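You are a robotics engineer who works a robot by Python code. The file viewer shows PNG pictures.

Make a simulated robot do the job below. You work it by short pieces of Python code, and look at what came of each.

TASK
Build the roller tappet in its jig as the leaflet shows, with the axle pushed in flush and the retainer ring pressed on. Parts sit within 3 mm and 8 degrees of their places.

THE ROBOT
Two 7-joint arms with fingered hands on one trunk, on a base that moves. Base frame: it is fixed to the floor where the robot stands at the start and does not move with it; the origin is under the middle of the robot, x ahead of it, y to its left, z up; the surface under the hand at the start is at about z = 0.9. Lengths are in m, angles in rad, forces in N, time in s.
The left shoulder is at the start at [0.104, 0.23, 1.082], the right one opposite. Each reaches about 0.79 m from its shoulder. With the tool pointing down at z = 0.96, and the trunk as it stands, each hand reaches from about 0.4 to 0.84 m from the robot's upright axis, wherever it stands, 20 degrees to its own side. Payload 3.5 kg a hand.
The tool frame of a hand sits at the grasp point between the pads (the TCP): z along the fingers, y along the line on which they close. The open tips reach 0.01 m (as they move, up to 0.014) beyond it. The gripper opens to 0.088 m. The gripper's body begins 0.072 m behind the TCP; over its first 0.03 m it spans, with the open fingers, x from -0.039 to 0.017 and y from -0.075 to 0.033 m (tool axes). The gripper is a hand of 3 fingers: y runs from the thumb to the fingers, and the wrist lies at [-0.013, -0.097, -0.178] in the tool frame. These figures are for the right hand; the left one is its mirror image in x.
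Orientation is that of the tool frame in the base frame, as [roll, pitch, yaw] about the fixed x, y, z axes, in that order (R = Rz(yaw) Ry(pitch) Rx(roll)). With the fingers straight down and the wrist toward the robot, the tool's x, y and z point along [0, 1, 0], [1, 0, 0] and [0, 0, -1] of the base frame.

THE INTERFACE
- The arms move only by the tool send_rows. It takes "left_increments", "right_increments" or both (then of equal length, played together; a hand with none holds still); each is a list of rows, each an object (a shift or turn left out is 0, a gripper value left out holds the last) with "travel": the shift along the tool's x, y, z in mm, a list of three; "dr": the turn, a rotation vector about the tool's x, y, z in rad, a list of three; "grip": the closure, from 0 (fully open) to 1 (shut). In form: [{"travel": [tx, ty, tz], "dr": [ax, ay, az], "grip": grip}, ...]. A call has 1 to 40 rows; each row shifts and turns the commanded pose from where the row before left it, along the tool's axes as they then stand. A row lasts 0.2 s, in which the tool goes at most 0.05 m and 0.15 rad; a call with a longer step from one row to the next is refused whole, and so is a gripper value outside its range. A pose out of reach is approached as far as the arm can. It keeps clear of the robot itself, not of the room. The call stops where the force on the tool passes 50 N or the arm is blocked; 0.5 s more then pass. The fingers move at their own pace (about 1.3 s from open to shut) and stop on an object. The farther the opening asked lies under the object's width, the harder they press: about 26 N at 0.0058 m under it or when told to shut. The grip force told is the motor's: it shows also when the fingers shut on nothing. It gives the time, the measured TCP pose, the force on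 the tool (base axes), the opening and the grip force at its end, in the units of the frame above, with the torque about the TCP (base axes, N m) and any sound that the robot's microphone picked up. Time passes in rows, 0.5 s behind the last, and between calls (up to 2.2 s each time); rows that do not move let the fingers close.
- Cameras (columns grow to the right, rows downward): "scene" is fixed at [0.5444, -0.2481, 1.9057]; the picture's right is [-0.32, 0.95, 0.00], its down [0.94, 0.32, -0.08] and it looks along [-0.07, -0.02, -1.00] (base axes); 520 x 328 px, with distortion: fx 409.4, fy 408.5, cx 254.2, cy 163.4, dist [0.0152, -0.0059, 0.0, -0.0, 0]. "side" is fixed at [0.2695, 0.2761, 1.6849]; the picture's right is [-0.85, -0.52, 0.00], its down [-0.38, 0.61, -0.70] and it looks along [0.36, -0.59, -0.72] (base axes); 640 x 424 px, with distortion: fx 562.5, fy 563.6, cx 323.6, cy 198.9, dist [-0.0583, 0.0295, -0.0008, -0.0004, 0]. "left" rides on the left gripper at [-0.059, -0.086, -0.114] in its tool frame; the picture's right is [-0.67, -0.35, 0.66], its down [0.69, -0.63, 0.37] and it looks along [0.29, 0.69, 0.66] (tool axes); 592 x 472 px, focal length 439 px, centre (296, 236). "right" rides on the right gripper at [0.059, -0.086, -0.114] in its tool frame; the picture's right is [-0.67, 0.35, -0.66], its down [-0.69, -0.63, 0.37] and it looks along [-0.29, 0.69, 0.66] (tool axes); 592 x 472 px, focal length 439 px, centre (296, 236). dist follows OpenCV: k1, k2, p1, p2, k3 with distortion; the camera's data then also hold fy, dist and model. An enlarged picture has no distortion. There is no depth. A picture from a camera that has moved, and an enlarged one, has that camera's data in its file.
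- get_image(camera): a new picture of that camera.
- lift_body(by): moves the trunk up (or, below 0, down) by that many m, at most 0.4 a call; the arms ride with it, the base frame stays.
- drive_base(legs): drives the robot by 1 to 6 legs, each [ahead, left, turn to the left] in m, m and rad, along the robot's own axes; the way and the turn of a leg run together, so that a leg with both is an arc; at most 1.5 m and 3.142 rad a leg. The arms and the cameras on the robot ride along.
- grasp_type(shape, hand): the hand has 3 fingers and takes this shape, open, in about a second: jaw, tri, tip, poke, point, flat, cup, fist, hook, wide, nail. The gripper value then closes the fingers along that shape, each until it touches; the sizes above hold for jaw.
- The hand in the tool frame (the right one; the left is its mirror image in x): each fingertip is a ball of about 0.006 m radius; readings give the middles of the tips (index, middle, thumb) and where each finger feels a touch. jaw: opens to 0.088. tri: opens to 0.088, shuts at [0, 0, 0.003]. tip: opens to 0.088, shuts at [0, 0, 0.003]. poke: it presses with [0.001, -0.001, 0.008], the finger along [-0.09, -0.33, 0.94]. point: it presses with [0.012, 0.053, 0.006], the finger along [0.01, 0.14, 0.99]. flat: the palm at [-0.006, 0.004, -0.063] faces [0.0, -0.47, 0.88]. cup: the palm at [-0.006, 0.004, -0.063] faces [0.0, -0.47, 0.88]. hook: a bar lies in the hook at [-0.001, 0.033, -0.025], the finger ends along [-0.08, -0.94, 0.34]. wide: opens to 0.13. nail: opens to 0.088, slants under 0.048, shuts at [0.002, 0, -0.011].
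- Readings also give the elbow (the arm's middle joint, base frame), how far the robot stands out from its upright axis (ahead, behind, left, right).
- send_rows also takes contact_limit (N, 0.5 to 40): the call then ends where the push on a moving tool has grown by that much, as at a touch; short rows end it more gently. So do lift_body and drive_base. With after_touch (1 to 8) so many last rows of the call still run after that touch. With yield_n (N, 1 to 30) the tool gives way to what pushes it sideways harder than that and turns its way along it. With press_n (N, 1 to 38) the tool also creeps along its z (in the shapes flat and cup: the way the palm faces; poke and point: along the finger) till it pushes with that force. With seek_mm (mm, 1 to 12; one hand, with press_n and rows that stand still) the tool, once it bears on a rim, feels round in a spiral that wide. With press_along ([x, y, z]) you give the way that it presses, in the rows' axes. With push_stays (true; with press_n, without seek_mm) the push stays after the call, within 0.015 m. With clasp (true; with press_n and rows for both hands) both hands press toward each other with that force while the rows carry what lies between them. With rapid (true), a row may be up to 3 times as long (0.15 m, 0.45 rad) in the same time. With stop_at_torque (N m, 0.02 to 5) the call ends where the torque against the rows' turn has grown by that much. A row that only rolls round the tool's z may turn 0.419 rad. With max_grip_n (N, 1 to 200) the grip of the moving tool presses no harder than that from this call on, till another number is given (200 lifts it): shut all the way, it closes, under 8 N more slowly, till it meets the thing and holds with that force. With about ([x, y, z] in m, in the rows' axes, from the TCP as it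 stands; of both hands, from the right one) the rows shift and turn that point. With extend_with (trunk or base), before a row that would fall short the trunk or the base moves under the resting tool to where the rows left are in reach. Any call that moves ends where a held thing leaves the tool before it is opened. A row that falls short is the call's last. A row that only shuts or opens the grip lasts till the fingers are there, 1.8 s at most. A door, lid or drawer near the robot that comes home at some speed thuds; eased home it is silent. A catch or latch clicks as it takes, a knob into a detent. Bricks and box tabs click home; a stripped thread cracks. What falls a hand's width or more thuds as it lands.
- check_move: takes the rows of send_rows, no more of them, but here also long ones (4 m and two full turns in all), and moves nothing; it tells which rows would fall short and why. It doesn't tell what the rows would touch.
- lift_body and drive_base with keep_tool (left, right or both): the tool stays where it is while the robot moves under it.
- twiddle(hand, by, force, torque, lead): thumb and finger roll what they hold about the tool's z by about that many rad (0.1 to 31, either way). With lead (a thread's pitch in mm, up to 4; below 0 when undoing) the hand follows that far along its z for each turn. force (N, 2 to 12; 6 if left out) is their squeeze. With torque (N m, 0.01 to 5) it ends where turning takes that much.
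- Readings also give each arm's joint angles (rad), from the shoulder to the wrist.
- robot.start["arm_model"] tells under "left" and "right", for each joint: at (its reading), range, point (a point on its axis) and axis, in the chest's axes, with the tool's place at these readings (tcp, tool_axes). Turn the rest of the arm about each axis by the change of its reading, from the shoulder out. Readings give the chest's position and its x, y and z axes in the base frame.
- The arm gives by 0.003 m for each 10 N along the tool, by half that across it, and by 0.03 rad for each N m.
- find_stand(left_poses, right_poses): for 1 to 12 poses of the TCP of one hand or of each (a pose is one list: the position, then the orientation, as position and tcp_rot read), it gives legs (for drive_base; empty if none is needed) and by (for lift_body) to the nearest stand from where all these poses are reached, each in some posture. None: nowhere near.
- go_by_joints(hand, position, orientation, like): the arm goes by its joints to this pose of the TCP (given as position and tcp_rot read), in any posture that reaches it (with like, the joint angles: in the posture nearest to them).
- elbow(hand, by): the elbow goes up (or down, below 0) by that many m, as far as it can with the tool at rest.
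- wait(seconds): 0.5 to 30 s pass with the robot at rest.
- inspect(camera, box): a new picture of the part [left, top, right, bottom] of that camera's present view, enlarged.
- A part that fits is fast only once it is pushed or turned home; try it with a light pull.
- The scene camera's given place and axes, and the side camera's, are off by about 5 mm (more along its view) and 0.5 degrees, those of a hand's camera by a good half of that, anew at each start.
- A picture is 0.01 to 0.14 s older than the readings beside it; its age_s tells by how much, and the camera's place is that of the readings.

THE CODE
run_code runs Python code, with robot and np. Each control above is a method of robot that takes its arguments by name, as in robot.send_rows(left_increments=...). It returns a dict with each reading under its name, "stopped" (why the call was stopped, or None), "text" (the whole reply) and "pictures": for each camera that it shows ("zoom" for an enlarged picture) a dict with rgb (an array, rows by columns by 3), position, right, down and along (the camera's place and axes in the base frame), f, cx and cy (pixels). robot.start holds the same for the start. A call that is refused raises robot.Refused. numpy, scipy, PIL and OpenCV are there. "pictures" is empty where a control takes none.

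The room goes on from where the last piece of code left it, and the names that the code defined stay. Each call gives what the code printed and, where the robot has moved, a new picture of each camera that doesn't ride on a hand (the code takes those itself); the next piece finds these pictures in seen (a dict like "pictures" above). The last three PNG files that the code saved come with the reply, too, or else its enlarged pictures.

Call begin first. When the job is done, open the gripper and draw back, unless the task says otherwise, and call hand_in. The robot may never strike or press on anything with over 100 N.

Request:
begin()

```text
The code runs in /workdir/runs/start0.
t: 0.0
left_position: [0.3434, -0.0064, 1.1769]
left_tcp_rot: [-3.139, 0.001, 1.57]
left_contact_force: [0.2, -0.5, 0.0]
left_moment: [-0.01, -0.02, 0.0]
left_grip_width: 0.0875
left_finger_force: 0.1
left_shape: jaw
left_fingertips: [[-0.0043, 0.0485, 0.0016], [0.0093, 0.0498, 0.0026], [-0.0001, -0.0495, 0.0013]]
left_joint angles: [2.566, 0.826, -1.1, 1.943, -2.145, 2.314, -2.257]
left_elbow: [0.3056, 0.2811, 1.3024]
right_position: [0.3923, -0.4319, 1.2369]
right_tcp_rot: [-3.138, 0.001, 1.571]
right_contact_force: [-0.1, -0.1, 0.3]
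right_moment: [0.02, -0.03, -0.03]
right_grip_width: 0.0874
right_finger_force: 0.0
right_shape: jaw
right_fingertips: [[0.0052, 0.0486, 0.0014], [-0.0092, 0.0502, 0.0026], [0.0003, -0.0485, 0.0017]]
right_joint angles: [2.51, 0.344, 1.262, 1.653, 0.211, 2.855, 0.374]
right_elbow: [0.3318, -0.1981, 1.2765]
trunk travel left (down, up): [-0.143, 0.311]
robot x, y, heading: [-0.002, 0.0004, -0.001]
stands out: [0.457, 0.235, 0.343, 0.499]
chest position: [0.0498, 0.0007, 1.0599]
chest axes: [[0.9668, 0.0002, -0.2555], [0.0, 1.0, 0.0006], [0.2555, -0.0006, 0.9668]]
at 0 s; pictures: scene, side
```

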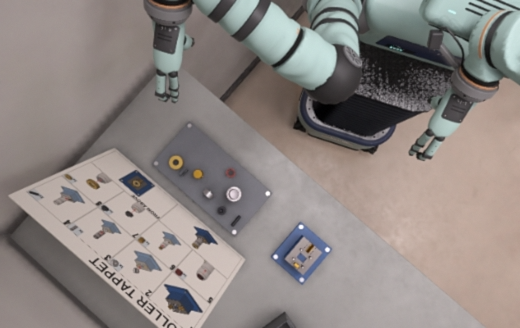

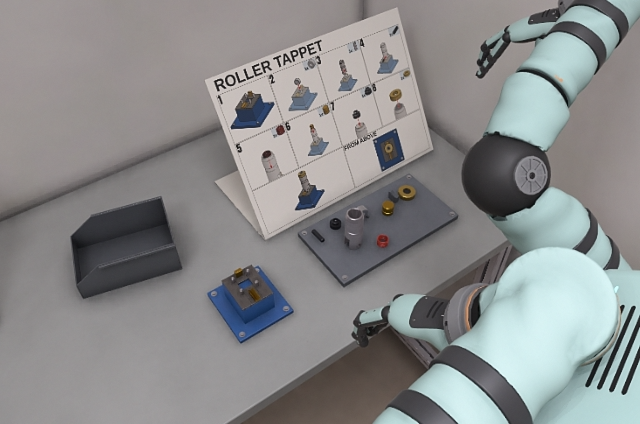

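```python
from PIL import Image
import cv2, json
print(robot.start.keys())
print(robot.start['arm_model'])
def save(p,name,scale=1):
    im=Image.fromarray(p['rgb'] if isinstance(p,dict) else p)
    if scale!=1: im=im.resize((int(im.width*scale),int(im.height*scale)),Image.LANCZOS)
    im.save(name)
r=robot.inspect(camera='side',box=[200,0,440,240]); print(r['text']); save(r['pictures']['zoom'],'a.png'); print(r['pictures']['zoom']['rgb'].shape)
r=robot.inspect(camera='side',box=[290,165,470,290]); save(r['pictures']['zoom'],'b.png')
r=robot.inspect(camera='side',box=[195,250,305,350]); save(r['pictures']['zoom'],'c.png')
```

```text
dict_keys(['stopped', 'text', 't', 'left_position', 'left_tcp_rot', 'left_contact_force', 'left_moment', 'left_grip_width', 'left_finger_force', 'left_shape', 'left_fingertips', 'left_joint angles', 'left_elbow', 'right_position', 'right_tcp_rot', 'right_contact_force', 'right_moment', 'right_grip_width', 'right_finger_force', 'right_shape', 'right_fingertips', 'right_joint angles', 'right_elbow', 'trunk travel left (down, up)', 'robot x, y, heading', 'stands out', 'chest position', 'chest axes', 'pictures', 'arm_model'])
{'left': {'at': [2.56546, 0.82572, -1.09956, 1.9422, -2.14571, 2.31343, -2.25706], 'range': [[-1.15192, 2.96706], [-0.40143, 2.56563], [-2.56563, 2.56563], [0.03491, 2.51327], [-2.86234, 2.86234], [-2.86234, 2.86234], [-3.00197, 3.00197]], 'point': [[0.0361, 0.1736, 0.0004], [0.0468, 0.2302, 0.0354], [0.0891, 0.2542, 0.1115], [0.1838, 0.2836, 0.2998], [0.1676, 0.1939, 0.3296], [0.1094, 0.0085, 0.3365], [0.1527, 0.0085, 0.3026]], 'axis': [[0.0009, -0.9555, -0.295], [-0.8405, -0.1605, 0.5175], [-0.4682, -0.2655, -0.8428], [0.8727, -0.2885, -0.394], [0.2991, 0.9536, -0.0358], [0.0193, 0.5499, 0.835], [-0.7872, 0.0007, 0.6167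]], 'slides': [False, False, False, False, False, False, False], 'tcp': [0.2489, -0.0043, 0.1897], 'tool_axes': [[-0.0003, 1.0, -0.0014], [0.9663, 0.0007, 0.2575], [0.2575, -0.0013, -0.9663]]}, 'right': {'at': [2.51048, 0.34366, 1.26135, 1.65283, 0.21118, 2.85553, 0.37367], 'range': [[-1.15192, 2.96706], [-0.40143, 2.56563], [-2.56563, 2.56563], [0.03491, 2.51327], [-2.86234, 2.86234], [-2.86234, 2.86234], [-3.00197, 3.00197]], 'point': [[0.036, -0.1724, 0.0006], [0.0476, -0.2291, 0.0351], [0.1006, -0.2113, 0.106], [0.2165, -0.1948, 0.2837], [0.2035, -0.2716, 0.3397], [0.1415, -0.4424, 0.4087], [0.1848, -0.4424, 0.3748]], 'axis': [[-0.0012, -0.9552, 0.2961], [0.8093, -0.1748, -0.5608], [0.5868, 0.197, 0.7854], [0.7627, -0.4603, -0.4544], [-0.3191, -0.8789, 0.3546], [0.5882, -0.8066, -0.0591], [0.7872, -0.0009, -0.6167]], 'slides': [False, False, False, False, False, False, False], 'tcp': [0.2809, -0.4299, 0.2618], 'tool_axes': [[0.0006, 1.0, -0.0006], [0.9663, -0.0005, 0.2576], [0.2576, -0.0007, -0.9663]]}}
1.75 times; it has an f, cx and cy of its own
(422, 640, 3)
at 0 s; pictures: a.png, b.png, c.png
```

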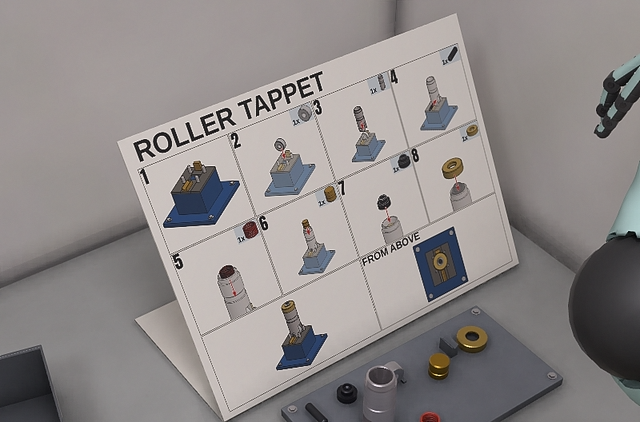

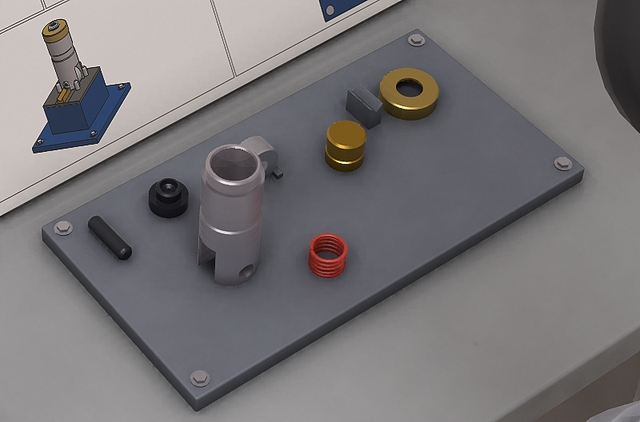

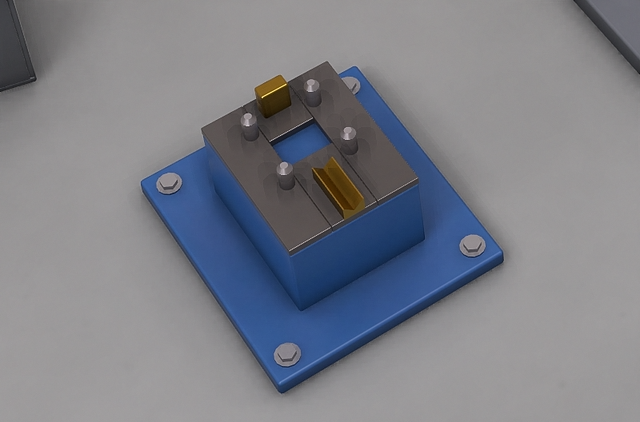

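```python
def zoom(cam,box,name=None):
    r=robot.inspect(camera=cam,box=box); p=r['pictures']['zoom']
    if name: save(p,name)
    return p
def mosaic(ims,name,cols=2):
    ims=[i['rgb'] if isinstance(i,dict) else i for i in ims]
    h=max(i.shape[0] for i in ims); w=max(i.shape[1] for i in ims)
    rows=(len(ims)+cols-1)//cols
    M=np.zeros((rows*h,cols*w,3),np.uint8)
    for k,i in enumerate(ims):
        M[(k//cols)*h:(k//cols)*h+i.shape[0],(k%cols)*w:(k%cols)*w+i.shape[1]]=i
    Image.fromarray(M).save(name)
def zc(cam,u,v,w=106,asp=424/640):
    return zoom(cam,[int(u-w/2),int(v-w*asp/2),int(u+w/2),int(v+w*asp/2)])
mosaic([zc('side',250,108,90),zc('side',303,92,90),zc('side',348,72,90),zc('side',388,54,90)],'a.png')
mosaic([zc('side',272,155,90),zc('side',318,135,90),zc('side',360,118,90),zc('side',398,100,90)],'b.png')
mosaic([zc('side',305,190,90),zc('side',388,150,90)],'c.png')
```

```text
at 0 s; pictures: a.png, b.png, c.png
```

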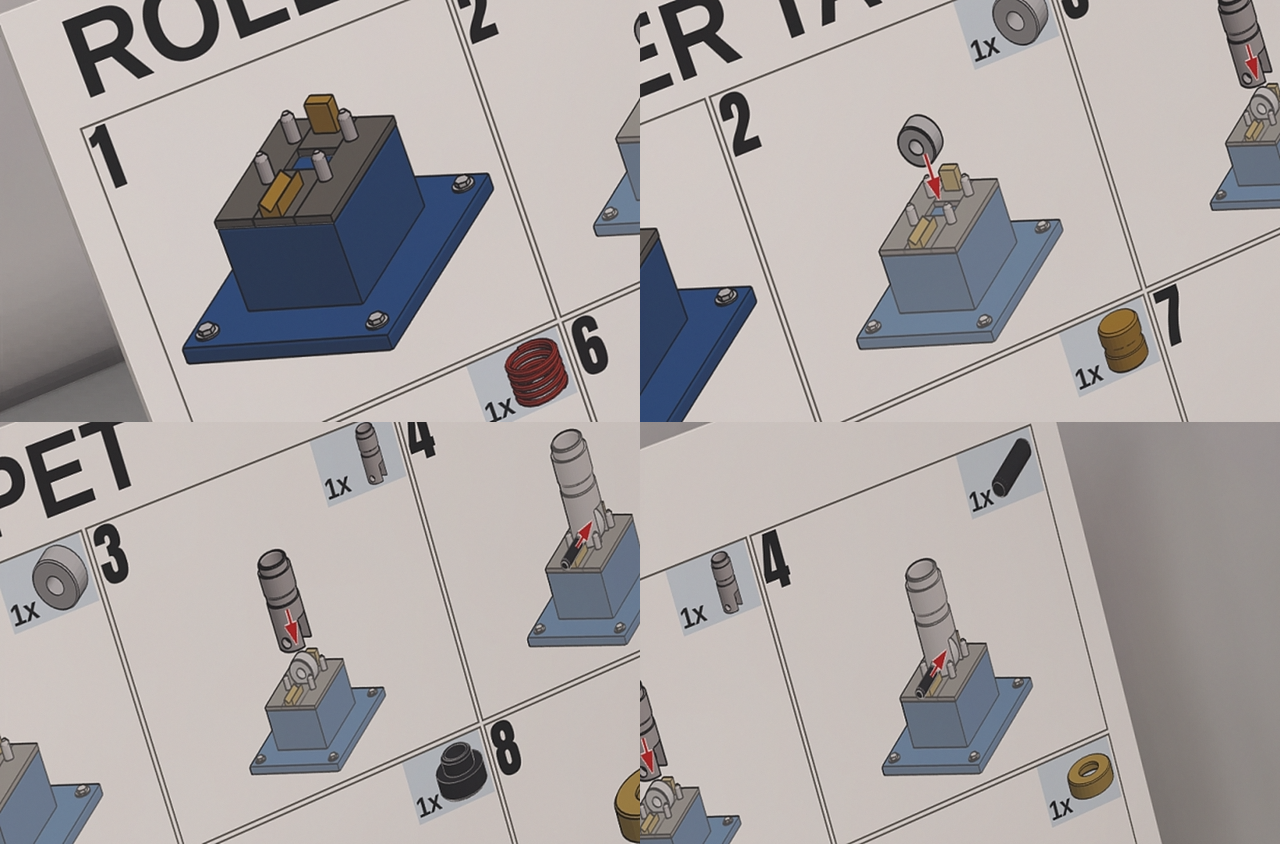

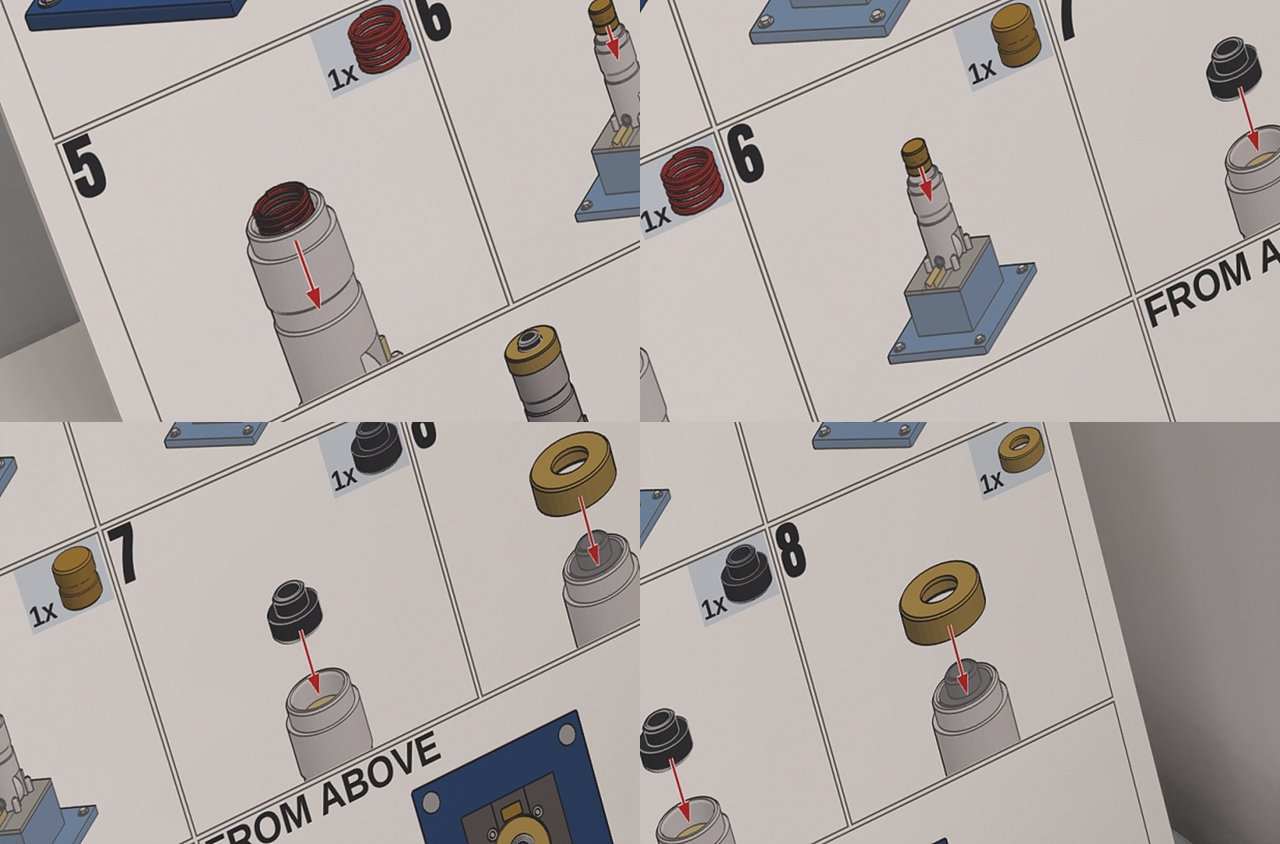

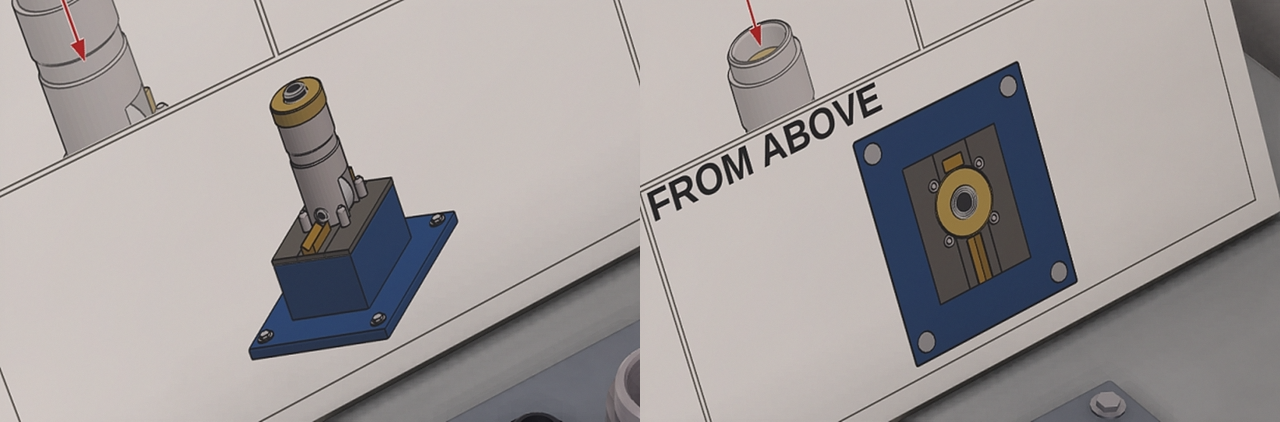

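```python
Z={}
Z['sc_tray']=zoom('scene',[145,115,280,240])
Z['sc_jig']=zc('scene',301,253,86,328/520)
Z['sc_p1']=zc('scene',195,175,86,328/520)
Z['sc_p2']=zc('scene',228,203,86,328/520)
mosaic([Z['sc_tray'],Z['sc_jig'],Z['sc_p1'],Z['sc_p2']],'a.png')
Z['sd_p1']=zc('side',345,228,100)
Z['sd_p2']=zc('side',395,205,100)
Z['sd_jig']=zc('side',250,295,100)
mosaic([Z['sd_p1'],Z['sd_p2'],Z['sd_jig']],'b.png')
L=robot.get_image(camera='left')['pictures']['left'];R_=robot.get_image(camera='right')['pictures']['right']
mosaic([L,R_],'c.png')
for k,p in Z.items(): print(k,{a:b for a,b in p.items() if a!='rgb'},p['rgb'].shape)
print({a:b for a,b in L.items() if a!='rgb'})
```

```text
sc_tray {'position': array([ 0.5444, -0.2481,  1.9057]), 'right': array([-0.3207,  0.9472,  0.    ]), 'down': array([ 0.9445,  0.3198, -0.0753]), 'along': array([-0.0713, -0.0241, -0.9972]), 'f': 1070.5, 'cx': 368.7, 'cy': 126.6, 'age_s': 0.079} (327, 520, 3)
sc_jig {'position': array([ 0.5444, -0.2481,  1.9057]), 'right': array([-0.3207,  0.9472,  0.    ]), 'down': array([ 0.9445,  0.3198, -0.0753]), 'along': array([-0.0713, -0.0241, -0.9972]), 'f': 2436.2, 'cx': -18.2, 'cy': -367.1, 'age_s': 0.079} (327, 520, 3)
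sc_p1 {'position': array([ 0.5444, -0.2481,  1.9057]), 'right': array([-0.3207,  0.9472,  0.    ]), 'down': array([ 0.9445,  0.3198, -0.0753]), 'along': array([-0.0713, -0.0241, -0.9972]), 'f': 2432.5, 'cx': 611.5, 'cy': 97.3, 'age_s': 0.079} (327, 520, 3)
sc_p2 {'position': array([ 0.5444, -0.2481,  1.9057]), 'right': array([-0.3207,  0.9472,  0.    ]), 'down': array([ 0.9445,  0.3198, -0.0753]), 'along': array([-0.0713, -0.0241, -0.9972]), 'f': 2432.5, 'cx': 415.6, 'cy': -69.3, 'age_s': 0.079} (327, 520, 3)
sd_p1 {'position': array([0.2695, 0.2761, 1.6849]), 'right': array([-0.8524, -0.5228,  0.    ]), 'down': array([-0.3754,  0.6121, -0.696 ]), 'along': array([ 0.3639, -0.5933, -0.7181]), 'f': 3544.2, 'cx': 184.9, 'cy': 30.9, 'age_s': 0.073} (422, 640, 3)
sd_p2 {'position': array([0.2695, 0.2761, 1.6849]), 'right': array([-0.8524, -0.5228,  0.    ]), 'down': array([-0.3754,  0.6121, -0.696 ]), 'along': array([ 0.3639, -0.5933, -0.7181]), 'f': 3544.2, 'cx': -131.2, 'cy': 175.5, 'age_s': 0.073} (422, 640, 3)
sd_jig {'position': array([0.2695, 0.2761, 1.6849]), 'right': array([-0.8524, -0.5228,  0.    ]), 'down': array([-0.3754,  0.6121, -0.696 ]), 'along': array([ 0.3639, -0.5933, -0.7181]), 'f': 3512.1, 'cx': 781.7, 'cy': -387.5, 'age_s': 0.073} (422, 640, 3)
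{'position': array([ 0.2579, -0.0641,  1.2921]), 'right': array([-0.3493, -0.67  , -0.655 ]), 'down': array([-0.6294,  0.6857, -0.3656]), 'along': array([ 0.694 ,  0.2845, -0.6612]), 'f': 438.9, 'cx': 296.0, 'cy': 236.0, 'age_s': 0.097}
at 0 s; pictures: a.png, b.png, c.png
```

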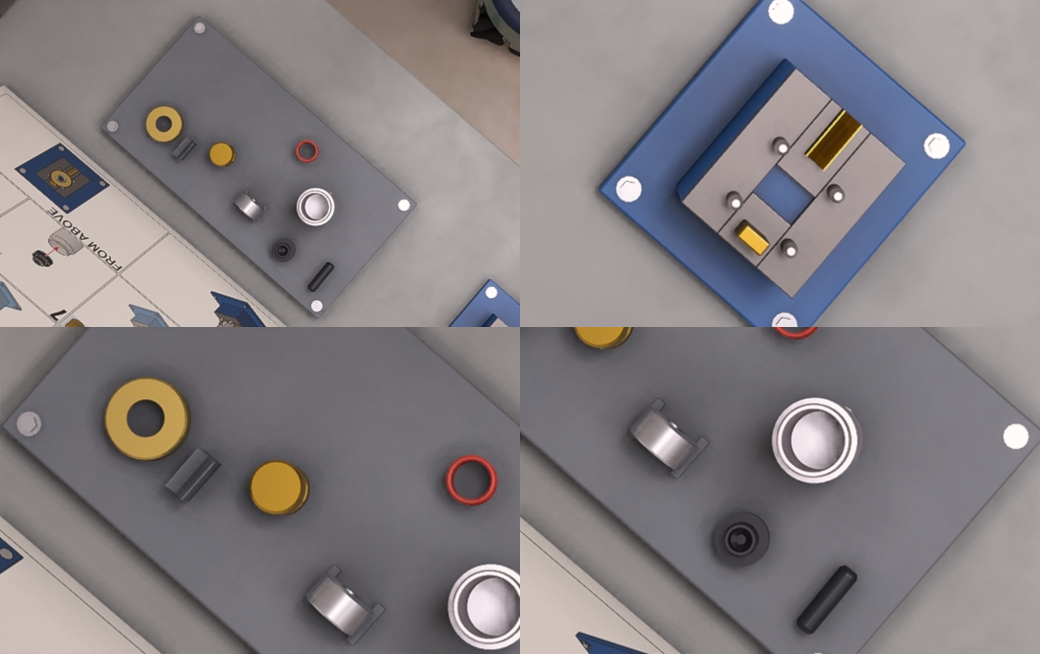

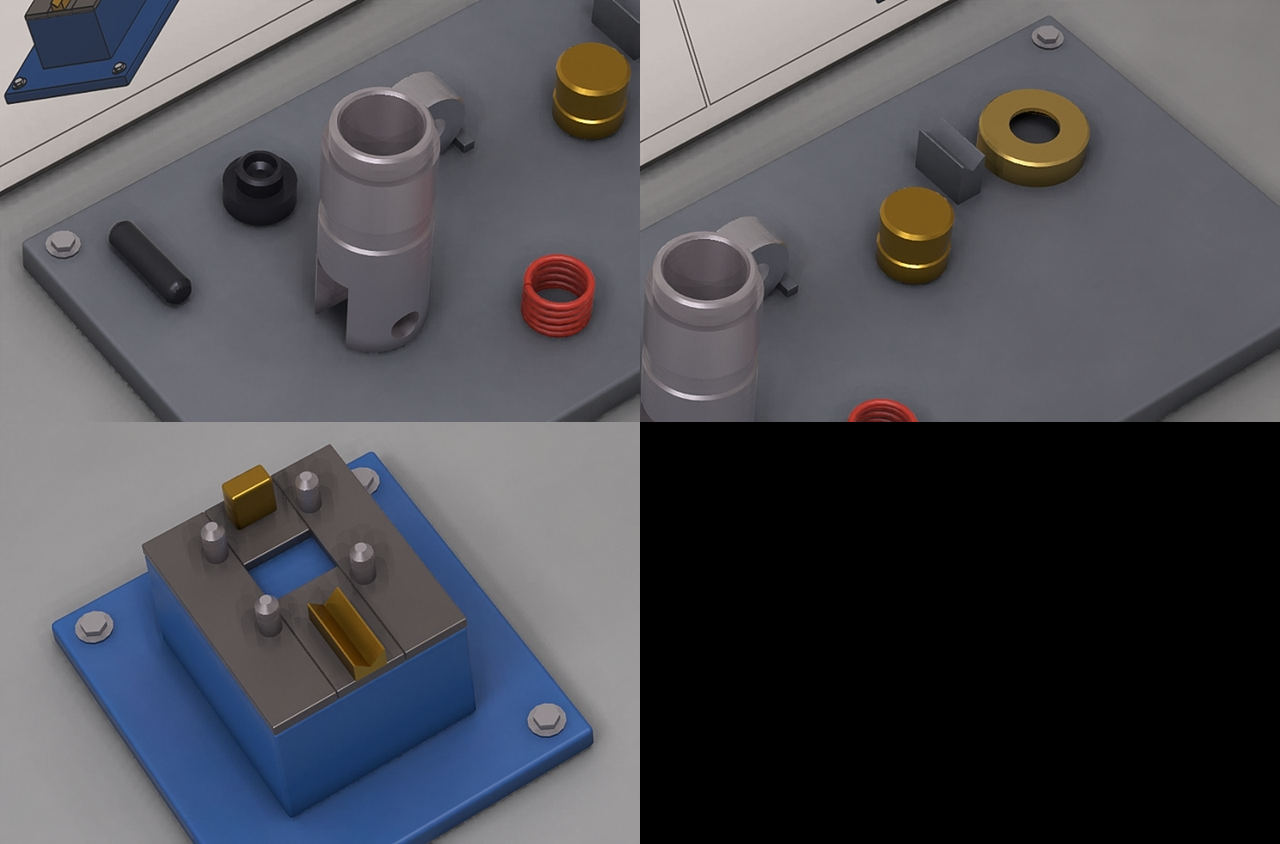

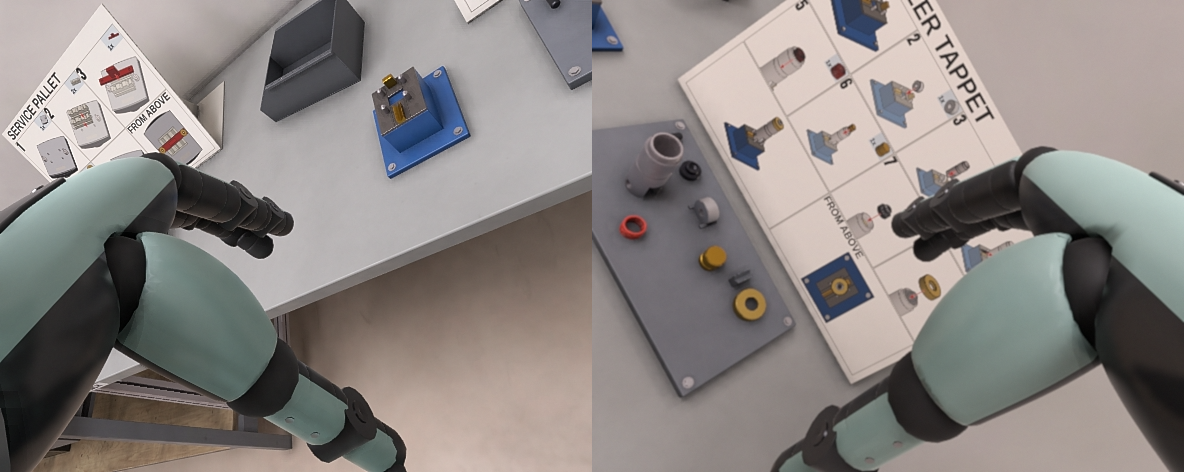

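```python
from scipy.spatial.transform import Rotation as Rot
np.set_printoptions(precision=4,suppress=True,linewidth=160)
def ray(p,u,v):
    x=(u-p['cx'])/p['f']; y=(v-p['cy'])/p.get('fy',p['f'])
    if 'dist' in p:
        K=np.array([[p['f'],0,p['cx']],[0,p.get('fy',p['f']),p['cy']],[0,0,1]])
        x,y=cv2.undistortPoints(np.array([[[u,v]]],float),K,np.array(p['dist'],float))[0,0]
    d=np.array(p['along'])+x*np.array(p['right'])+y*np.array(p['down'])
    return np.array(p['position'],float),d/np.linalg.norm(d)
def onz(p,u,v,z):
    o,d=ray(p,u,v); return o+d*(z-o[2])/d[2]
def tri(*obs):
    A=np.zeros((3,3));b=np.zeros(3);rs=[ray(*o) for o in obs]
    for o,d in rs:
        M=np.eye(3)-np.outer(d,d);A+=M;b+=M@o
    X=np.linalg.solve(A,b)
    return X,np.array([np.linalg.norm(np.cross(X-o,d)) for o,d in rs])
def proj(p,X):
    X=np.atleast_2d(X)-np.array(p['position'])
    z=X@np.array(p['along'])
    return np.stack([p['cx']+p['f']*(X@np.array(p['right']))/z,p['cy']+p.get('fy',p['f'])*(X@np.array(p['down']))/z],1)
sj,dj=Z['sc_jig'],Z['sd_jig']
for n,a,b in [('pin near-left',(835-520,194),(266,600-422)),('pin near-right',(782-520,148),(361,548-422)),('pin far right',(735-520,203),(307,476-422)),('pin far left',(790-520,251),(211,527-422)),
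  ('bolt nr',(781-520,11),(547,718-422)),('bolt fl',(785-520,324),(94,625-422)),('top corner nl',(905-520,162),(274,725-422)),('top corner nr',(795-520,69),(466,618-422)),('top fl',(793-520,297),(143,545-422)),('top fr',(683-520,202),(331,445-422))]:
    print(n,*tri((sj,*a),(dj,*b)))
p1,p2,d1,d2=Z['sc_p1'],Z['sc_p2'],Z['sd_p1'],Z['sd_p2']
print('ring top',*tri((p1,145,418-327),(d2,1034-640,125)))
print('plunger top',*tri((p1,276,487-327),(d2,917-640,211)))
print('spring top',*tri((p1,471,480-327),(d1,559,280)))
print('body top',*tri((p2,814-520,440-327),(d1,381,123)))
print('seat top',*tri((p2,740-520,539-327),(d1,260,164)))
print('axle',*tri((p2,826-520,599-327),(d1,150,262)))
print('roller top',*tri((p2,665-520,440-327),(d2,755-640,228)))
print('tray bolt',*tri((p1,28,423-327),(d2,1047-640,36)))
print('tray bolt',*tri((Z['sc_tray'],316,306),(d1,63,243)))
```

```text
pin near-left [ 0.6384 -0.0833  0.9709] [0.0003 0.0003]
pin near-right [ 0.6282 -0.1078  0.9709] [0.0007 0.0007]
pin far right [ 0.6532 -0.1184  0.9711] [0.001 0.001]
pin far left [ 0.6636 -0.0931  0.9715] [0.0008 0.0008]
bolt nr [ 0.5816 -0.1173  0.92  ] [0.0005 0.0005]
bolt fl [ 0.6975 -0.0779  0.9221] [0.0009 0.0009]
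top corner nl [ 0.6194 -0.06    0.9616] [0.0003 0.0003]
top corner nr [ 0.5993 -0.1106  0.9592] [0.0006 0.0006]
top fl [ 0.6807 -0.085   0.9611] [0.001 0.001]
top fr [ 0.6603 -0.1359  0.9595] [0.0013 0.0013]
ring top [ 0.5312 -0.4518  0.9256] [0.0013 0.0013]
plunger top [ 0.5406 -0.3906  0.9375] [0.0013 0.0013]
spring top [ 0.5133 -0.3182  0.9316] [0.0008 0.0008]
body top [ 0.5578 -0.2916  0.9952] [0.0008 0.0008]
seat top [ 0.605  -0.3097  0.9344] [0.0011 0.0011]
axle [ 0.6172 -0.27    0.9238] [0.0011 0.0011]
roller top [ 0.5751 -0.3503  0.9478] [0.0033 0.0033]
tray bolt [ 0.5481 -0.4983  0.9165] [0.0015 0.0015]
tray bolt [ 0.6436 -0.2654  0.9205] [0.0012 0.0012]
at 0 s; pictures: none, as the robot has not moved
```

```python
S={'last':robot.start}
def st(): return S['last']
def upd(r):
    if 'right_position' in r or 'left_position' in r:
        d=dict(S['last']); d.update(r); S['last']=d
    return r
def pose(h):
    s=st(); return np.array(s[h+'_position'],float),Rot.from_euler('xyz',s[h+'_tcp_rot']).as_matrix()
def Rdown(yaw_deg,tilt=0,side=0):
    # yaw: direction of tool y in the base plane; tilt: about tool x; side: about tool y
    a=np.radians(yaw_deg); y=np.array([np.cos(a),np.sin(a),0]); z=np.array([0,0,-1.]); x=np.cross(y,z)
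    return np.stack([x,y,z],1)@Rot.from_rotvec([np.radians(tilt),0,0]).as_matrix()@Rot.from_rotvec([0,np.radians(side),0]).as_matrix()
def mkrows(p0,R0,p1,R1,step=0.03,astep=0.1,grip=None,nmin=1):
    rv=Rot.from_matrix(R0.T@R1).as_rotvec()
    n=max(nmin,int(np.ceil(max(np.linalg.norm(p1-p0)/step,np.linalg.norm(rv)/astep))))
    rows=[];Rc=R0
    for i in range(n):
        row={'travel':(Rc.T@(p1-p0)/n*1000).tolist(),'dr':(rv/n).tolist()}
        if grip is not None: row['grip']=float(grip)
        rows.append(row); Rc=Rc@Rot.from_rotvec(rv/n).as_matrix()
    return rows
def brief(h,r=None):
    s=st()
    print(h,'p',np.array(s[h+'_position']),'rot',s[h+'_tcp_rot'],'F',s[h+'_contact_force'],'M',s[h+'_moment'],'w',s[h+'_grip_width'],'gf',s[h+'_finger_force'],'stopped',s['stopped'])
def send(h,rows,**kw):
    return upd(robot.send_rows(**{h+'_increments':rows},**kw))
def check(h,p1,R1):
    p0,R0=pose(h)
    return robot.check_move(**{h+'_increments':mkrows(p0,R0,np.array(p1,float),R1,0.05,0.15)})['text']
TH=-22
U=np.array([np.cos(np.radians(TH)),np.sin(np.radians(TH)),0]);V=np.array([-U[1],U[0],0]);W=np.array([0,0,1.])
for nm,P in [('jig',[0.646,-0.1,0.98]),('jighi',[0.646,-0.1,1.12]),('ring',[0.531,-0.452,0.925]),('axle',[0.617,-0.27,0.92])]:
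    for yaw in (-22,23,68,-67):
        print(nm,yaw,check('right',P,Rdown(yaw)))
sc=robot.start['pictures']['scene']
print('edge',onz(sc,230,110,0.905),onz(sc,490,325,0.905))
sd=robot.start['pictures']['side']
print('leaflet',tri((sc,244,259),(sd,264,240)),tri((sc,116,149),(sd,433,149)),tri((sc,9,195),(sd,397,9)))
```

```text
jig -22 right hand would fall short: row 2, 3, 4, 5, 6, 7, 8, 9, 10 (row 2: the arm would meet the robot's body; short by 0.049 m and 0.035 rad; another posture of the arm reaches the last pose; with extend_with the robot looks for a place from which the rows are in reach)
right fingertips at the last pose, as now bent (base frame): [[0.694, -0.112, 0.982], [0.689, -0.126, 0.981], [0.6, -0.08, 0.982]]
jig 23 right hand would fall short: row 2, 3, 4, 5, 6, 7, 8, 9, 10 (row 2: the arm would meet the robot's body; short by 0.025 m and 0.017 rad; another posture of the arm reaches the last pose; with extend_with the robot looks for a place from which the rows are in reach)
right fingertips at the last pose, as now bent (base frame): [[0.689, -0.075, 0.982], [0.696, -0.087, 0.981], [0.6, -0.118, 0.982]]
jig 68 right hand would fall short: row 3, 4, 5, 6 (row 3: the arm would meet the robot's body; short by 0.036 m and 0.087 rad; another posture of the arm reaches the last pose; with extend_with the robot looks for a place from which the rows are in reach)
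right fingertips at the last pose, as now bent (base frame): [[0.66, -0.051, 0.982], [0.673, -0.056, 0.981], [0.627, -0.145, 0.982]]
jig -67 right hand would fall short: row 2, 3, 4, 5, 6, 7, 8, 9, 10 (row 2: the arm would meet the robot's body; short by 0.049 m and 0.122 rad; another posture of the arm reaches the last pose; with extend_with the robot looks for a place from which the rows are in reach)
right fingertips at the last pose, as now bent (base frame): [[0.67, -0.142, 0.982], [0.657, -0.148, 0.981], [0.626, -0.053, 0.983]]
jighi -22 right hand would fall short: row 2, 3, 4, 5, 6, 7, 8, 9 (row 2: the arm would meet the robot's body; short by 0.048 m and 0.035 rad; another posture of the arm reaches the last pose; with extend_with the robot looks for a place from which the rows are in reach)
right fingertips at the last pose, as now bent (base frame): [[0.693, -0.113, 1.122], [0.689, -0.126, 1.121], [0.599, -0.08, 1.122]]
jighi 23 right hand would fall short: row 2, 3, 4, 5, 6, 7, 8, 9 (row 2: the arm would meet the robot's body; short by 0.024 m and 0.017 rad; another posture of the arm reaches the last pose; with extend_with the robot looks for a place from which the rows are in reach)
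right fingertips at the last pose, as now bent (base frame): [[0.689, -0.075, 1.122], [0.695, -0.088, 1.121], [0.6, -0.118, 1.122]]
jighi 68 right hand would fall short: row 3, 4 (row 3: the arm would meet the other arm; short by 0.032 m and 0.087 rad; another posture of the arm reaches the last pose; with extend_with the robot looks for a place from which the rows are in reach)
right fingertips at the last pose, as now bent (base frame): [[0.659, -0.051, 1.122], [0.673, -0.056, 1.121], [0.627, -0.145, 1.122]]
jighi -67 right hand would fall short: row 2, 3, 4, 5, 6, 7, 8, 9 (row 2: the arm would meet the robot's body; short by 0.048 m and 0.122 rad; another posture of the arm reaches the last pose; with extend_with the robot looks for a place from which the rows are in reach)
right fingertips at the last pose, as now bent (base frame): [[0.669, -0.142, 1.122], [0.657, -0.148, 1.121], [0.626, -0.053, 1.123]]
ring -22 every row is in reach
right fingertips at the last pose, as now bent (base frame): [[0.578, -0.464, 0.926], [0.574, -0.478, 0.925], [0.485, -0.432, 0.927]]
ring 23 every row is in reach
right fingertips at the last pose, as now bent (base frame): [[0.574, -0.427, 0.926], [0.581, -0.439, 0.925], [0.485, -0.47, 0.927]]
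ring 68 every row is in reach
right fingertips at the last pose, as now bent (base frame): [[0.545, -0.403, 0.926], [0.558, -0.408, 0.925], [0.513, -0.497, 0.927]]
ring -67 every row is in reach
right fingertips at the last pose, as now bent (base frame): [[0.555, -0.494, 0.926], [0.542, -0.5, 0.925], [0.511, -0.405, 0.927]]
axle -22 every row is in reach
right fingertips at the last pose, as now bent (base frame): [[0.664, -0.282, 0.921], [0.66, -0.296, 0.92], [0.571, -0.25, 0.922]]
axle 23 right hand would fall short: row 9 (row 9: the arm would meet the robot's body; short by 0.046 m and 0.035 rad; another posture of the arm reaches the last pose; with extend_with the robot looks for a place from which the rows are in reach)
right fingertips at the last pose, as now bent (base frame): [[0.66, -0.245, 0.922], [0.667, -0.257, 0.921], [0.571, -0.288, 0.922]]
axle 68 every row is in reach
right fingertips at the last pose, as now bent (base frame): [[0.631, -0.221, 0.921], [0.644, -0.226, 0.92], [0.598, -0.315, 0.922]]
axle -67 every row is in reach
right fingertips at the last pose, as now bent (base frame): [[0.641, -0.312, 0.922], [0.629, -0.318, 0.92], [0.598, -0.223, 0.922]]
edge [ 0.3662 -0.3716  0.905 ] [0.6579 0.3795 0.905 ]
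leaflet (array([ 0.6994, -0.2213,  0.9097]), array([0.0005, 0.0005])) (array([ 0.5445, -0.6039,  0.9125]), array([0.0038, 0.0038])) (array([ 0.6849, -0.6689,  1.1601]), array([0.003, 0.003]))
at 0 s; pictures: scene, side
```

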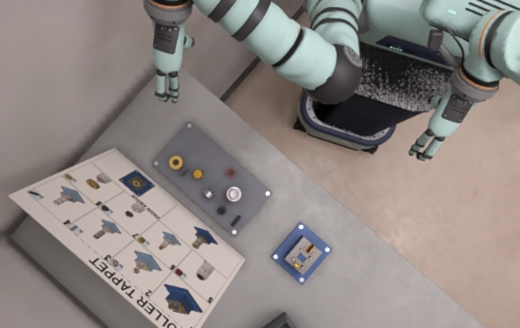

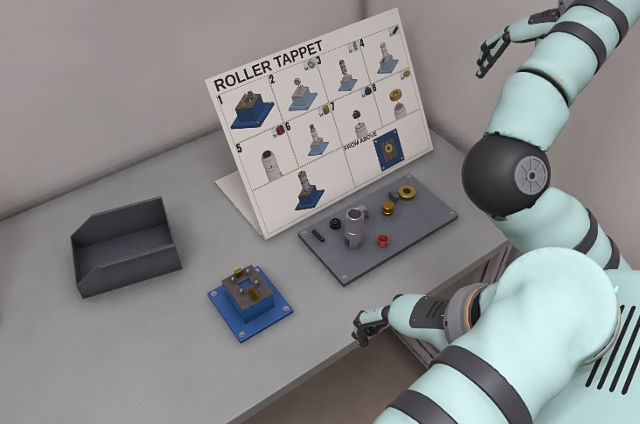

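```python
from scipy.optimize import least_squares
AM=robot.start['arm_model']
def chest():
    s=st(); return np.array(s['chest position']),np.array(s['chest axes']).T
def fk(h,q,ch=None,allp=False):
    m=AM[h]; R=np.eye(3);t=np.zeros(3);pts=[]
    for i in range(7):
        a=np.array(m['axis'][i]);a=a/np.linalg.norm(a);p=np.array(m['point'][i])
        pts.append(R@p+t)
        Ri=Rot.from_rotvec(a*(q[i]-m['at'][i])).as_matrix()
        t=R@(p-Ri@p)+t;R=R@Ri
    P=R@np.array(m['tcp'])+t;RT=R@np.array(m['tool_axes']).T
    c,C=ch if ch is not None else chest()
    if allp: return [c+C@x for x in pts]+[c+C@P]
    return c+C@P,C@RT
for h in('left','right'):
    print(fk(h,st()[h+'_joint angles']),pose(h)); print(np.array(fk(h,st()[h+'_joint angles'],allp=True)))
def ik(h,P,R,q0,ch=None,w=0.0):
    rg=np.array(AM[h]['range'])
    def f(q):
        p,r=fk(h,q,ch); return np.r_[(p-P)*10,Rot.from_matrix(R.T@r).as_rotvec(),w*(q-q0)]
    s=least_squares(f,np.clip(q0,rg[:,0]+.06,rg[:,1]-.06),bounds=(rg[:,0]+.05,rg[:,1]-.05),max_nfev=60)
    return s.x,np.linalg.norm(s.fun[:6])
rng=np.random.default_rng(0)
def sols(h,P,R,n=25,ch=None):
    rg=np.array(AM[h]['range']);out=[]
    for i in range(n):
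        q,e=ik(h,np.array(P),R,rng.uniform(rg[:,0],rg[:,1]),ch)
        if e<3e-3: out.append((min(np.min(q-rg[:,0]),np.min(rg[:,1]-q)),q,fk(h,q,ch,True)[3]))
    out.sort(key=lambda x:-x[0]);return out
for P in ([0.646,-0.1,1.0],[0.55,-0.35,0.93]):
    print(P)
    for m,q,e in sols('right',P,Rdown(-22)): print(round(m,2),q,e)
```

```text
(array([ 0.3387, -0.0034,  1.1795]), array([[-0.0009,  1.    ,  0.0017],
       [ 1.    ,  0.001 ,  0.0003],
       [ 0.0003,  0.0017, -1.    ]])) (array([ 0.3434, -0.0064,  1.1769]), array([[ 0.0008,  1.    , -0.0026],
       [ 1.    , -0.0008, -0.001 ],
       [-0.001 , -0.0026, -1.    ]]))
[[ 0.0848  0.1743  1.0512]
 [ 0.1041  0.2309  1.0823]
 [ 0.1644  0.2549  1.1451]
 [ 0.304   0.2842  1.3031]
 [ 0.2959  0.1945  1.3359]
 [ 0.2413  0.009   1.3572]
 [ 0.2745  0.0091  1.3133]
 [ 0.3387 -0.0034  1.1795]]
(array([ 0.3882, -0.4294,  1.2406]), array([[ 0.0008,  1.    ,  0.0011],
       [ 1.    , -0.0008,  0.0007],
       [ 0.0006,  0.0011, -1.    ]])) (array([ 0.3923, -0.4319,  1.2369]), array([[-0.0002,  1.    , -0.0036],
       [ 1.    ,  0.0002, -0.001 ],
       [-0.001 , -0.0036, -1.    ]]))
[[ 0.0848 -0.1717  1.0512]
 [ 0.1048 -0.2284  1.0815]
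 [ 0.1742 -0.2107  1.1365]
 [ 0.3317 -0.1944  1.2786]
 [ 0.3335 -0.2712  1.336 ]
 [ 0.2912 -0.4422  1.4183]
 [ 0.3243 -0.4421  1.3745]
 [ 0.3882 -0.4294  1.2406]]
[0.646, -0.1, 1.0]
0.76 [ 1.8235  0.7465 -1.0809  1.4293  1.7244 -2.1058  2.0777] [ 0.3991 -0.3092  1.1094]
0.57 [ 2.1507  0.8173 -1.6173  1.4345 -2.2927  1.671  -2.1622] [ 0.3778 -0.3039  1.1913]
0.53 [ 2.1216  0.8179 -1.5708  1.4345 -2.3368  1.7076 -2.1846] [ 0.38   -0.3058  1.1847]
0.48 [ 2.0939  0.8173 -1.5265  1.4345 -2.3793  1.7425 -2.207 ] [ 0.3821 -0.3074  1.1783]
0.29 [ 1.5659  0.5008 -0.5599  1.4166  1.5597 -2.5743  2.1193] [ 0.4063 -0.2694  1.0235]
0.23 [ 1.4595 -0.0484  0.1496  1.4097  0.6539 -2.6326  1.526 ] [ 0.3768 -0.1405  0.9593]
0.21 [ 1.5331  0.4398 -0.4692  1.4145  1.5155 -2.6534  2.1133] [ 0.4053 -0.2569  1.0097]
0.19 [ 1.5044 -0.2119  0.3761  1.4131  0.2335 -2.4262  1.2032] [ 0.3606 -0.0988  0.9644]
0.15 [1.4518 0.0311 0.0492 1.4086 1.6742 2.7135 2.5017] [ 0.3835 -0.1605  0.9609]
0.05 [ 2.6513  0.5421 -2.5156  1.418   2.3069 -0.9405  1.6454] [ 0.3224 -0.2072  1.2906]
0.05 [ 2.6513  0.542  -2.5156  1.418   2.307  -0.9404  1.6454] [ 0.3224 -0.2071  1.2906]
[0.55, -0.35, 0.93]
0.53 [ 0.8942  1.2582 -0.273   1.9877  1.6003 -2.0511  1.7208] [ 0.2501 -0.4948  0.9998]
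0.51 [ 1.2438  1.5528 -0.833   2.0082  1.5923 -1.6333  1.7113] [ 0.2336 -0.5074  1.093 ]
0.49 [ 2.1139  1.6201 -1.8963  2.0198  1.5407 -1.2804  1.713 ] [ 0.2289 -0.4892  1.1743]
0.49 [ 1.6666  1.6281 -1.3586  2.0216  1.5694 -1.4414  1.7105] [ 0.2298 -0.5007  1.1376]
0.49 [ 1.7875  1.6333 -1.5038  2.0228  1.5617 -1.3981  1.7109] [ 0.2293 -0.4982  1.1476]
0.29 [ 1.2669 -0.1125  0.8635  2.0098  0.2958 -2.4472  0.4536] [ 0.3511 -0.1587  0.8984]
0.28 [ 1.1872 -0.0368  0.7577  2.0053  1.5423  2.5831  1.7017] [ 0.3466 -0.1846  0.8823]
0.28 [ 1.1424  1.5106 -0.6962  2.003  -2.5841  1.7035 -2.4674] [ 0.2357 -0.5078  1.0767]
0.25 [ 0.8423  0.8108  0.0851  1.9841  1.604  -2.6151  1.7436] [ 0.2825 -0.4249  0.9012]
0.17 [0.8389 0.8572 0.0538 1.9836 2.6877 2.5555 2.8256] [ 0.2789 -0.4345  0.9093]
0.17 [ 1.4586 -0.2342  1.1057  2.0167  1.5608  2.1786  1.7115] [ 0.3574 -0.1138  0.9401]
0.15 [ 2.5258  1.5197 -2.4201  2.0039  1.5172 -1.0713  1.7212] [ 0.2311 -0.4666  1.2187]
0.12 [ 2.0923 -0.284   1.8703  2.0202  1.5993  1.4848  1.7053] [ 0.3559 -0.0566  1.09  ]
0.1 [-0.392   2.4651  0.4283  1.8877  1.6827 -0.8436  1.6159] [ 0.2227 -0.4247  1.2439]
0.07 [-1.0858  2.2285  1.3261  1.8579  1.5919 -1.2783  1.6475] [ 0.2197 -0.4797  1.1642]
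0.06 [-0.358   2.5071  0.3652  1.8902 -1.8575  0.7874 -1.9436] [ 0.2238 -0.4152  1.2521]
0.05 [-0.3551  2.5107  0.3603  1.8902  1.6953 -0.7827  1.6066] [ 0.2239 -0.4143  1.2528]
0.05 [ 2.5914  1.4846 -2.5137  2.0004 -2.1728  1.0182 -1.9617] [ 0.2322 -0.4596  1.2291]
at 0 s; pictures: none, as the robot has not moved
```

```python
def uv(P): P=np.array(P); return np.array([P@U,P@V,P[2]])
def xyz(u,v,z): return u*U+v*V+z*W
p=zoom('scene',[0,0,300,240],'a.png')
for px in [(222,100),(258,62)]: print('floor',uv(onz(sc,*px,0.0)))
for px in [(10,235),(100,140),(165,75),(230,110),(490,325)]: print('table',uv(onz(sc,*px,0.905)))
for yaw in (-112,-67,-22,23,68):
  for P,q0 in (([0.646,-0.1,1.0],[1.82,0.75,-1.08,1.43,1.72,-2.11,2.08]),([0.55,-0.35,0.93],[1.24,1.55,-0.83,2.0,1.59,-1.63,1.71]),([0.531,-0.452,0.93],[1.24,1.55,-0.83,2.0,1.59,-1.63,1.71])):
    q,e=ik('right',np.array(P),Rdown(yaw),np.array(q0),w=0.01)
    print(yaw,P,q,round(e,4),uv(fk('right',q,None,True)[3]))
```

```text
floor [ 0.3597 -0.4313  0.    ]
floor [ 0.1097 -0.422   0.    ]
table [ 1.0552 -0.408   0.905 ]
table [ 0.7437 -0.4002  0.905 ]
table [ 0.5176 -0.3878  0.905 ]
table [ 0.4788 -0.2074  0.905 ]
table [0.4679 0.5983 0.905 ]
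-112 [0.646, -0.1, 1.0] [ 2.3387  0.3677 -2.2349  0.772   2.8123 -2.0657  2.952 ] 0.3615 [ 0.4119 -0.0154  1.2023]
-112 [0.55, -0.35, 0.93] [ 2.4223  0.9665 -2.5156  1.4595  2.594  -1.7994  2.952 ] 0.0945 [ 0.4387 -0.1931  1.2417]
-112 [0.531, -0.452, 0.93] [ 2.4044  1.2146 -2.5116  1.5024  2.3667 -1.8327  2.952 ] 0.0007 [ 0.4306 -0.2663  1.2278]
-67 [0.646, -0.1, 1.0] [ 2.1037  0.5274 -1.5262  0.9997  2.2569 -2.3951  2.8776] 0.0002 [ 0.4523 -0.0576  1.163 ]
-67 [0.55, -0.35, 0.93] [ 1.6658  1.3747 -1.2856  1.8711  1.969  -2.2621  2.8016] 0.0004 [ 0.4476 -0.3216  1.1186]
-67 [0.531, -0.452, 0.93] [ 1.3532  1.5924 -1.0027  1.8476  1.7925 -2.0719  2.4431] 0.0002 [ 0.4033 -0.3838  1.1075]
-22 [0.646, -0.1, 1.0] [ 1.8218  0.7456 -1.0778  1.4293  1.7236 -2.1085  2.0781] 0.0 [ 0.4859 -0.137   1.1089]
-22 [0.55, -0.35, 0.93] [ 1.2416  1.5521 -0.8302  2.0081  1.5924 -1.6347  1.7113] 0.0 [ 0.4067 -0.3829  1.0927]
-22 [0.531, -0.452, 0.93] [ 1.1111  1.8249 -0.865   1.9092  1.6163 -1.2337  1.3322] 0.0002 [ 0.3498 -0.4216  1.1334]
23 [0.646, -0.1, 1.0] [ 1.6067  0.8097 -0.7695  1.4714  1.6697 -1.729   1.0406] 0.0002 [ 0.4908 -0.1766  1.062 ]
23 [0.55, -0.35, 0.93] [ 0.9319  1.5737 -0.5058  1.8388  1.9    -1.2237  0.4928] 0.0003 [ 0.3867 -0.4043  1.0742]
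23 [0.531, -0.452, 0.93] [ 0.9093  1.8266 -0.7101  1.6638  2.262  -0.993  -0.0345] 0.0006 [ 0.3457 -0.4256  1.1281]
68 [0.646, -0.1, 1.0] [ 1.5413  0.6053 -0.3962  1.1305  1.9859 -1.9797  0.1434] 0.0003 [ 0.4856 -0.1321  1.0302]
68 [0.55, -0.35, 0.93] [ 0.9451  1.2062 -0.1948  1.4692  2.3801 -1.9167 -0.195 ] 0.0005 [ 0.4265 -0.3518  0.9968]
68 [0.531, -0.452, 0.93] [ 0.8659  1.1909  0.0646  1.2296  2.4883 -2.2685 -0.2519] 0.0003 [ 0.4169 -0.3615  0.9881]
at 0 s; pictures: a.png
```

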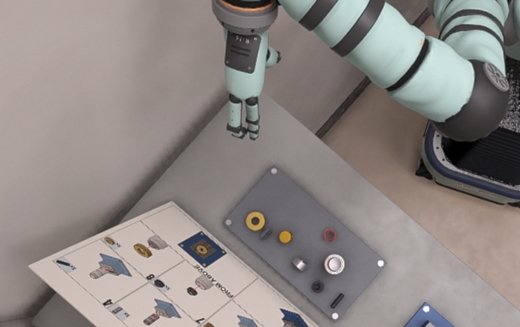

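```python
t=xyz(-0.05,0.40,0)
r=upd(robot.drive_base(legs=[[float(t[0]),float(t[1]),0],[0,0,float(np.radians(TH))]]))
print(r['text'])
```

```text
t: 3.8
left_position: [0.4229, 0.2616, 1.1765]
left_tcp_rot: [-3.138, 0.002, 1.187]
left_contact_force: [0.9, 0.4, 0.3]
left_moment: [0.01, 0.01, -0.01]
left_grip_width: 0.0875
left_finger_force: 0.1
left_shape: jaw
left_fingertips: [[-0.0043, 0.0485, 0.0016], [0.0093, 0.0498, 0.0026], [-0.0001, -0.0495, 0.0013]]
left_joint angles: [2.566, 0.826, -1.1, 1.943, -2.145, 2.313, -2.257]
left_elbow: [0.4948, 0.5437, 1.3013]
right_position: [0.3096, -0.1504, 1.2379]
right_tcp_rot: [-3.14, 0.002, 1.188]
right_contact_force: [0.1, -0.3, 0.6]
right_moment: [0.01, -0.04, 0.01]
right_grip_width: 0.0875
right_finger_force: 0.0
right_shape: jaw
right_fingertips: [[0.0052, 0.0486, 0.0014], [-0.0092, 0.0502, 0.0026], [0.0003, -0.0485, 0.0017]]
right_joint angles: [2.51, 0.344, 1.262, 1.653, 0.209, 2.855, 0.375]
right_elbow: [0.3412, 0.0914, 1.2787]
trunk travel left (down, up): [-0.143, 0.311]
robot x, y, heading: [0.1075, 0.395, -0.386]
stands out: [0.457, 0.264, 0.343, 0.499]
chest position: [0.1535, 0.3762, 1.0606]
chest axes: [[0.8965, -0.3619, -0.2556], [0.3743, 0.9273, 0.0], [0.237, -0.0957, 0.9668]]
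at 4 s; pictures: scene, side
```

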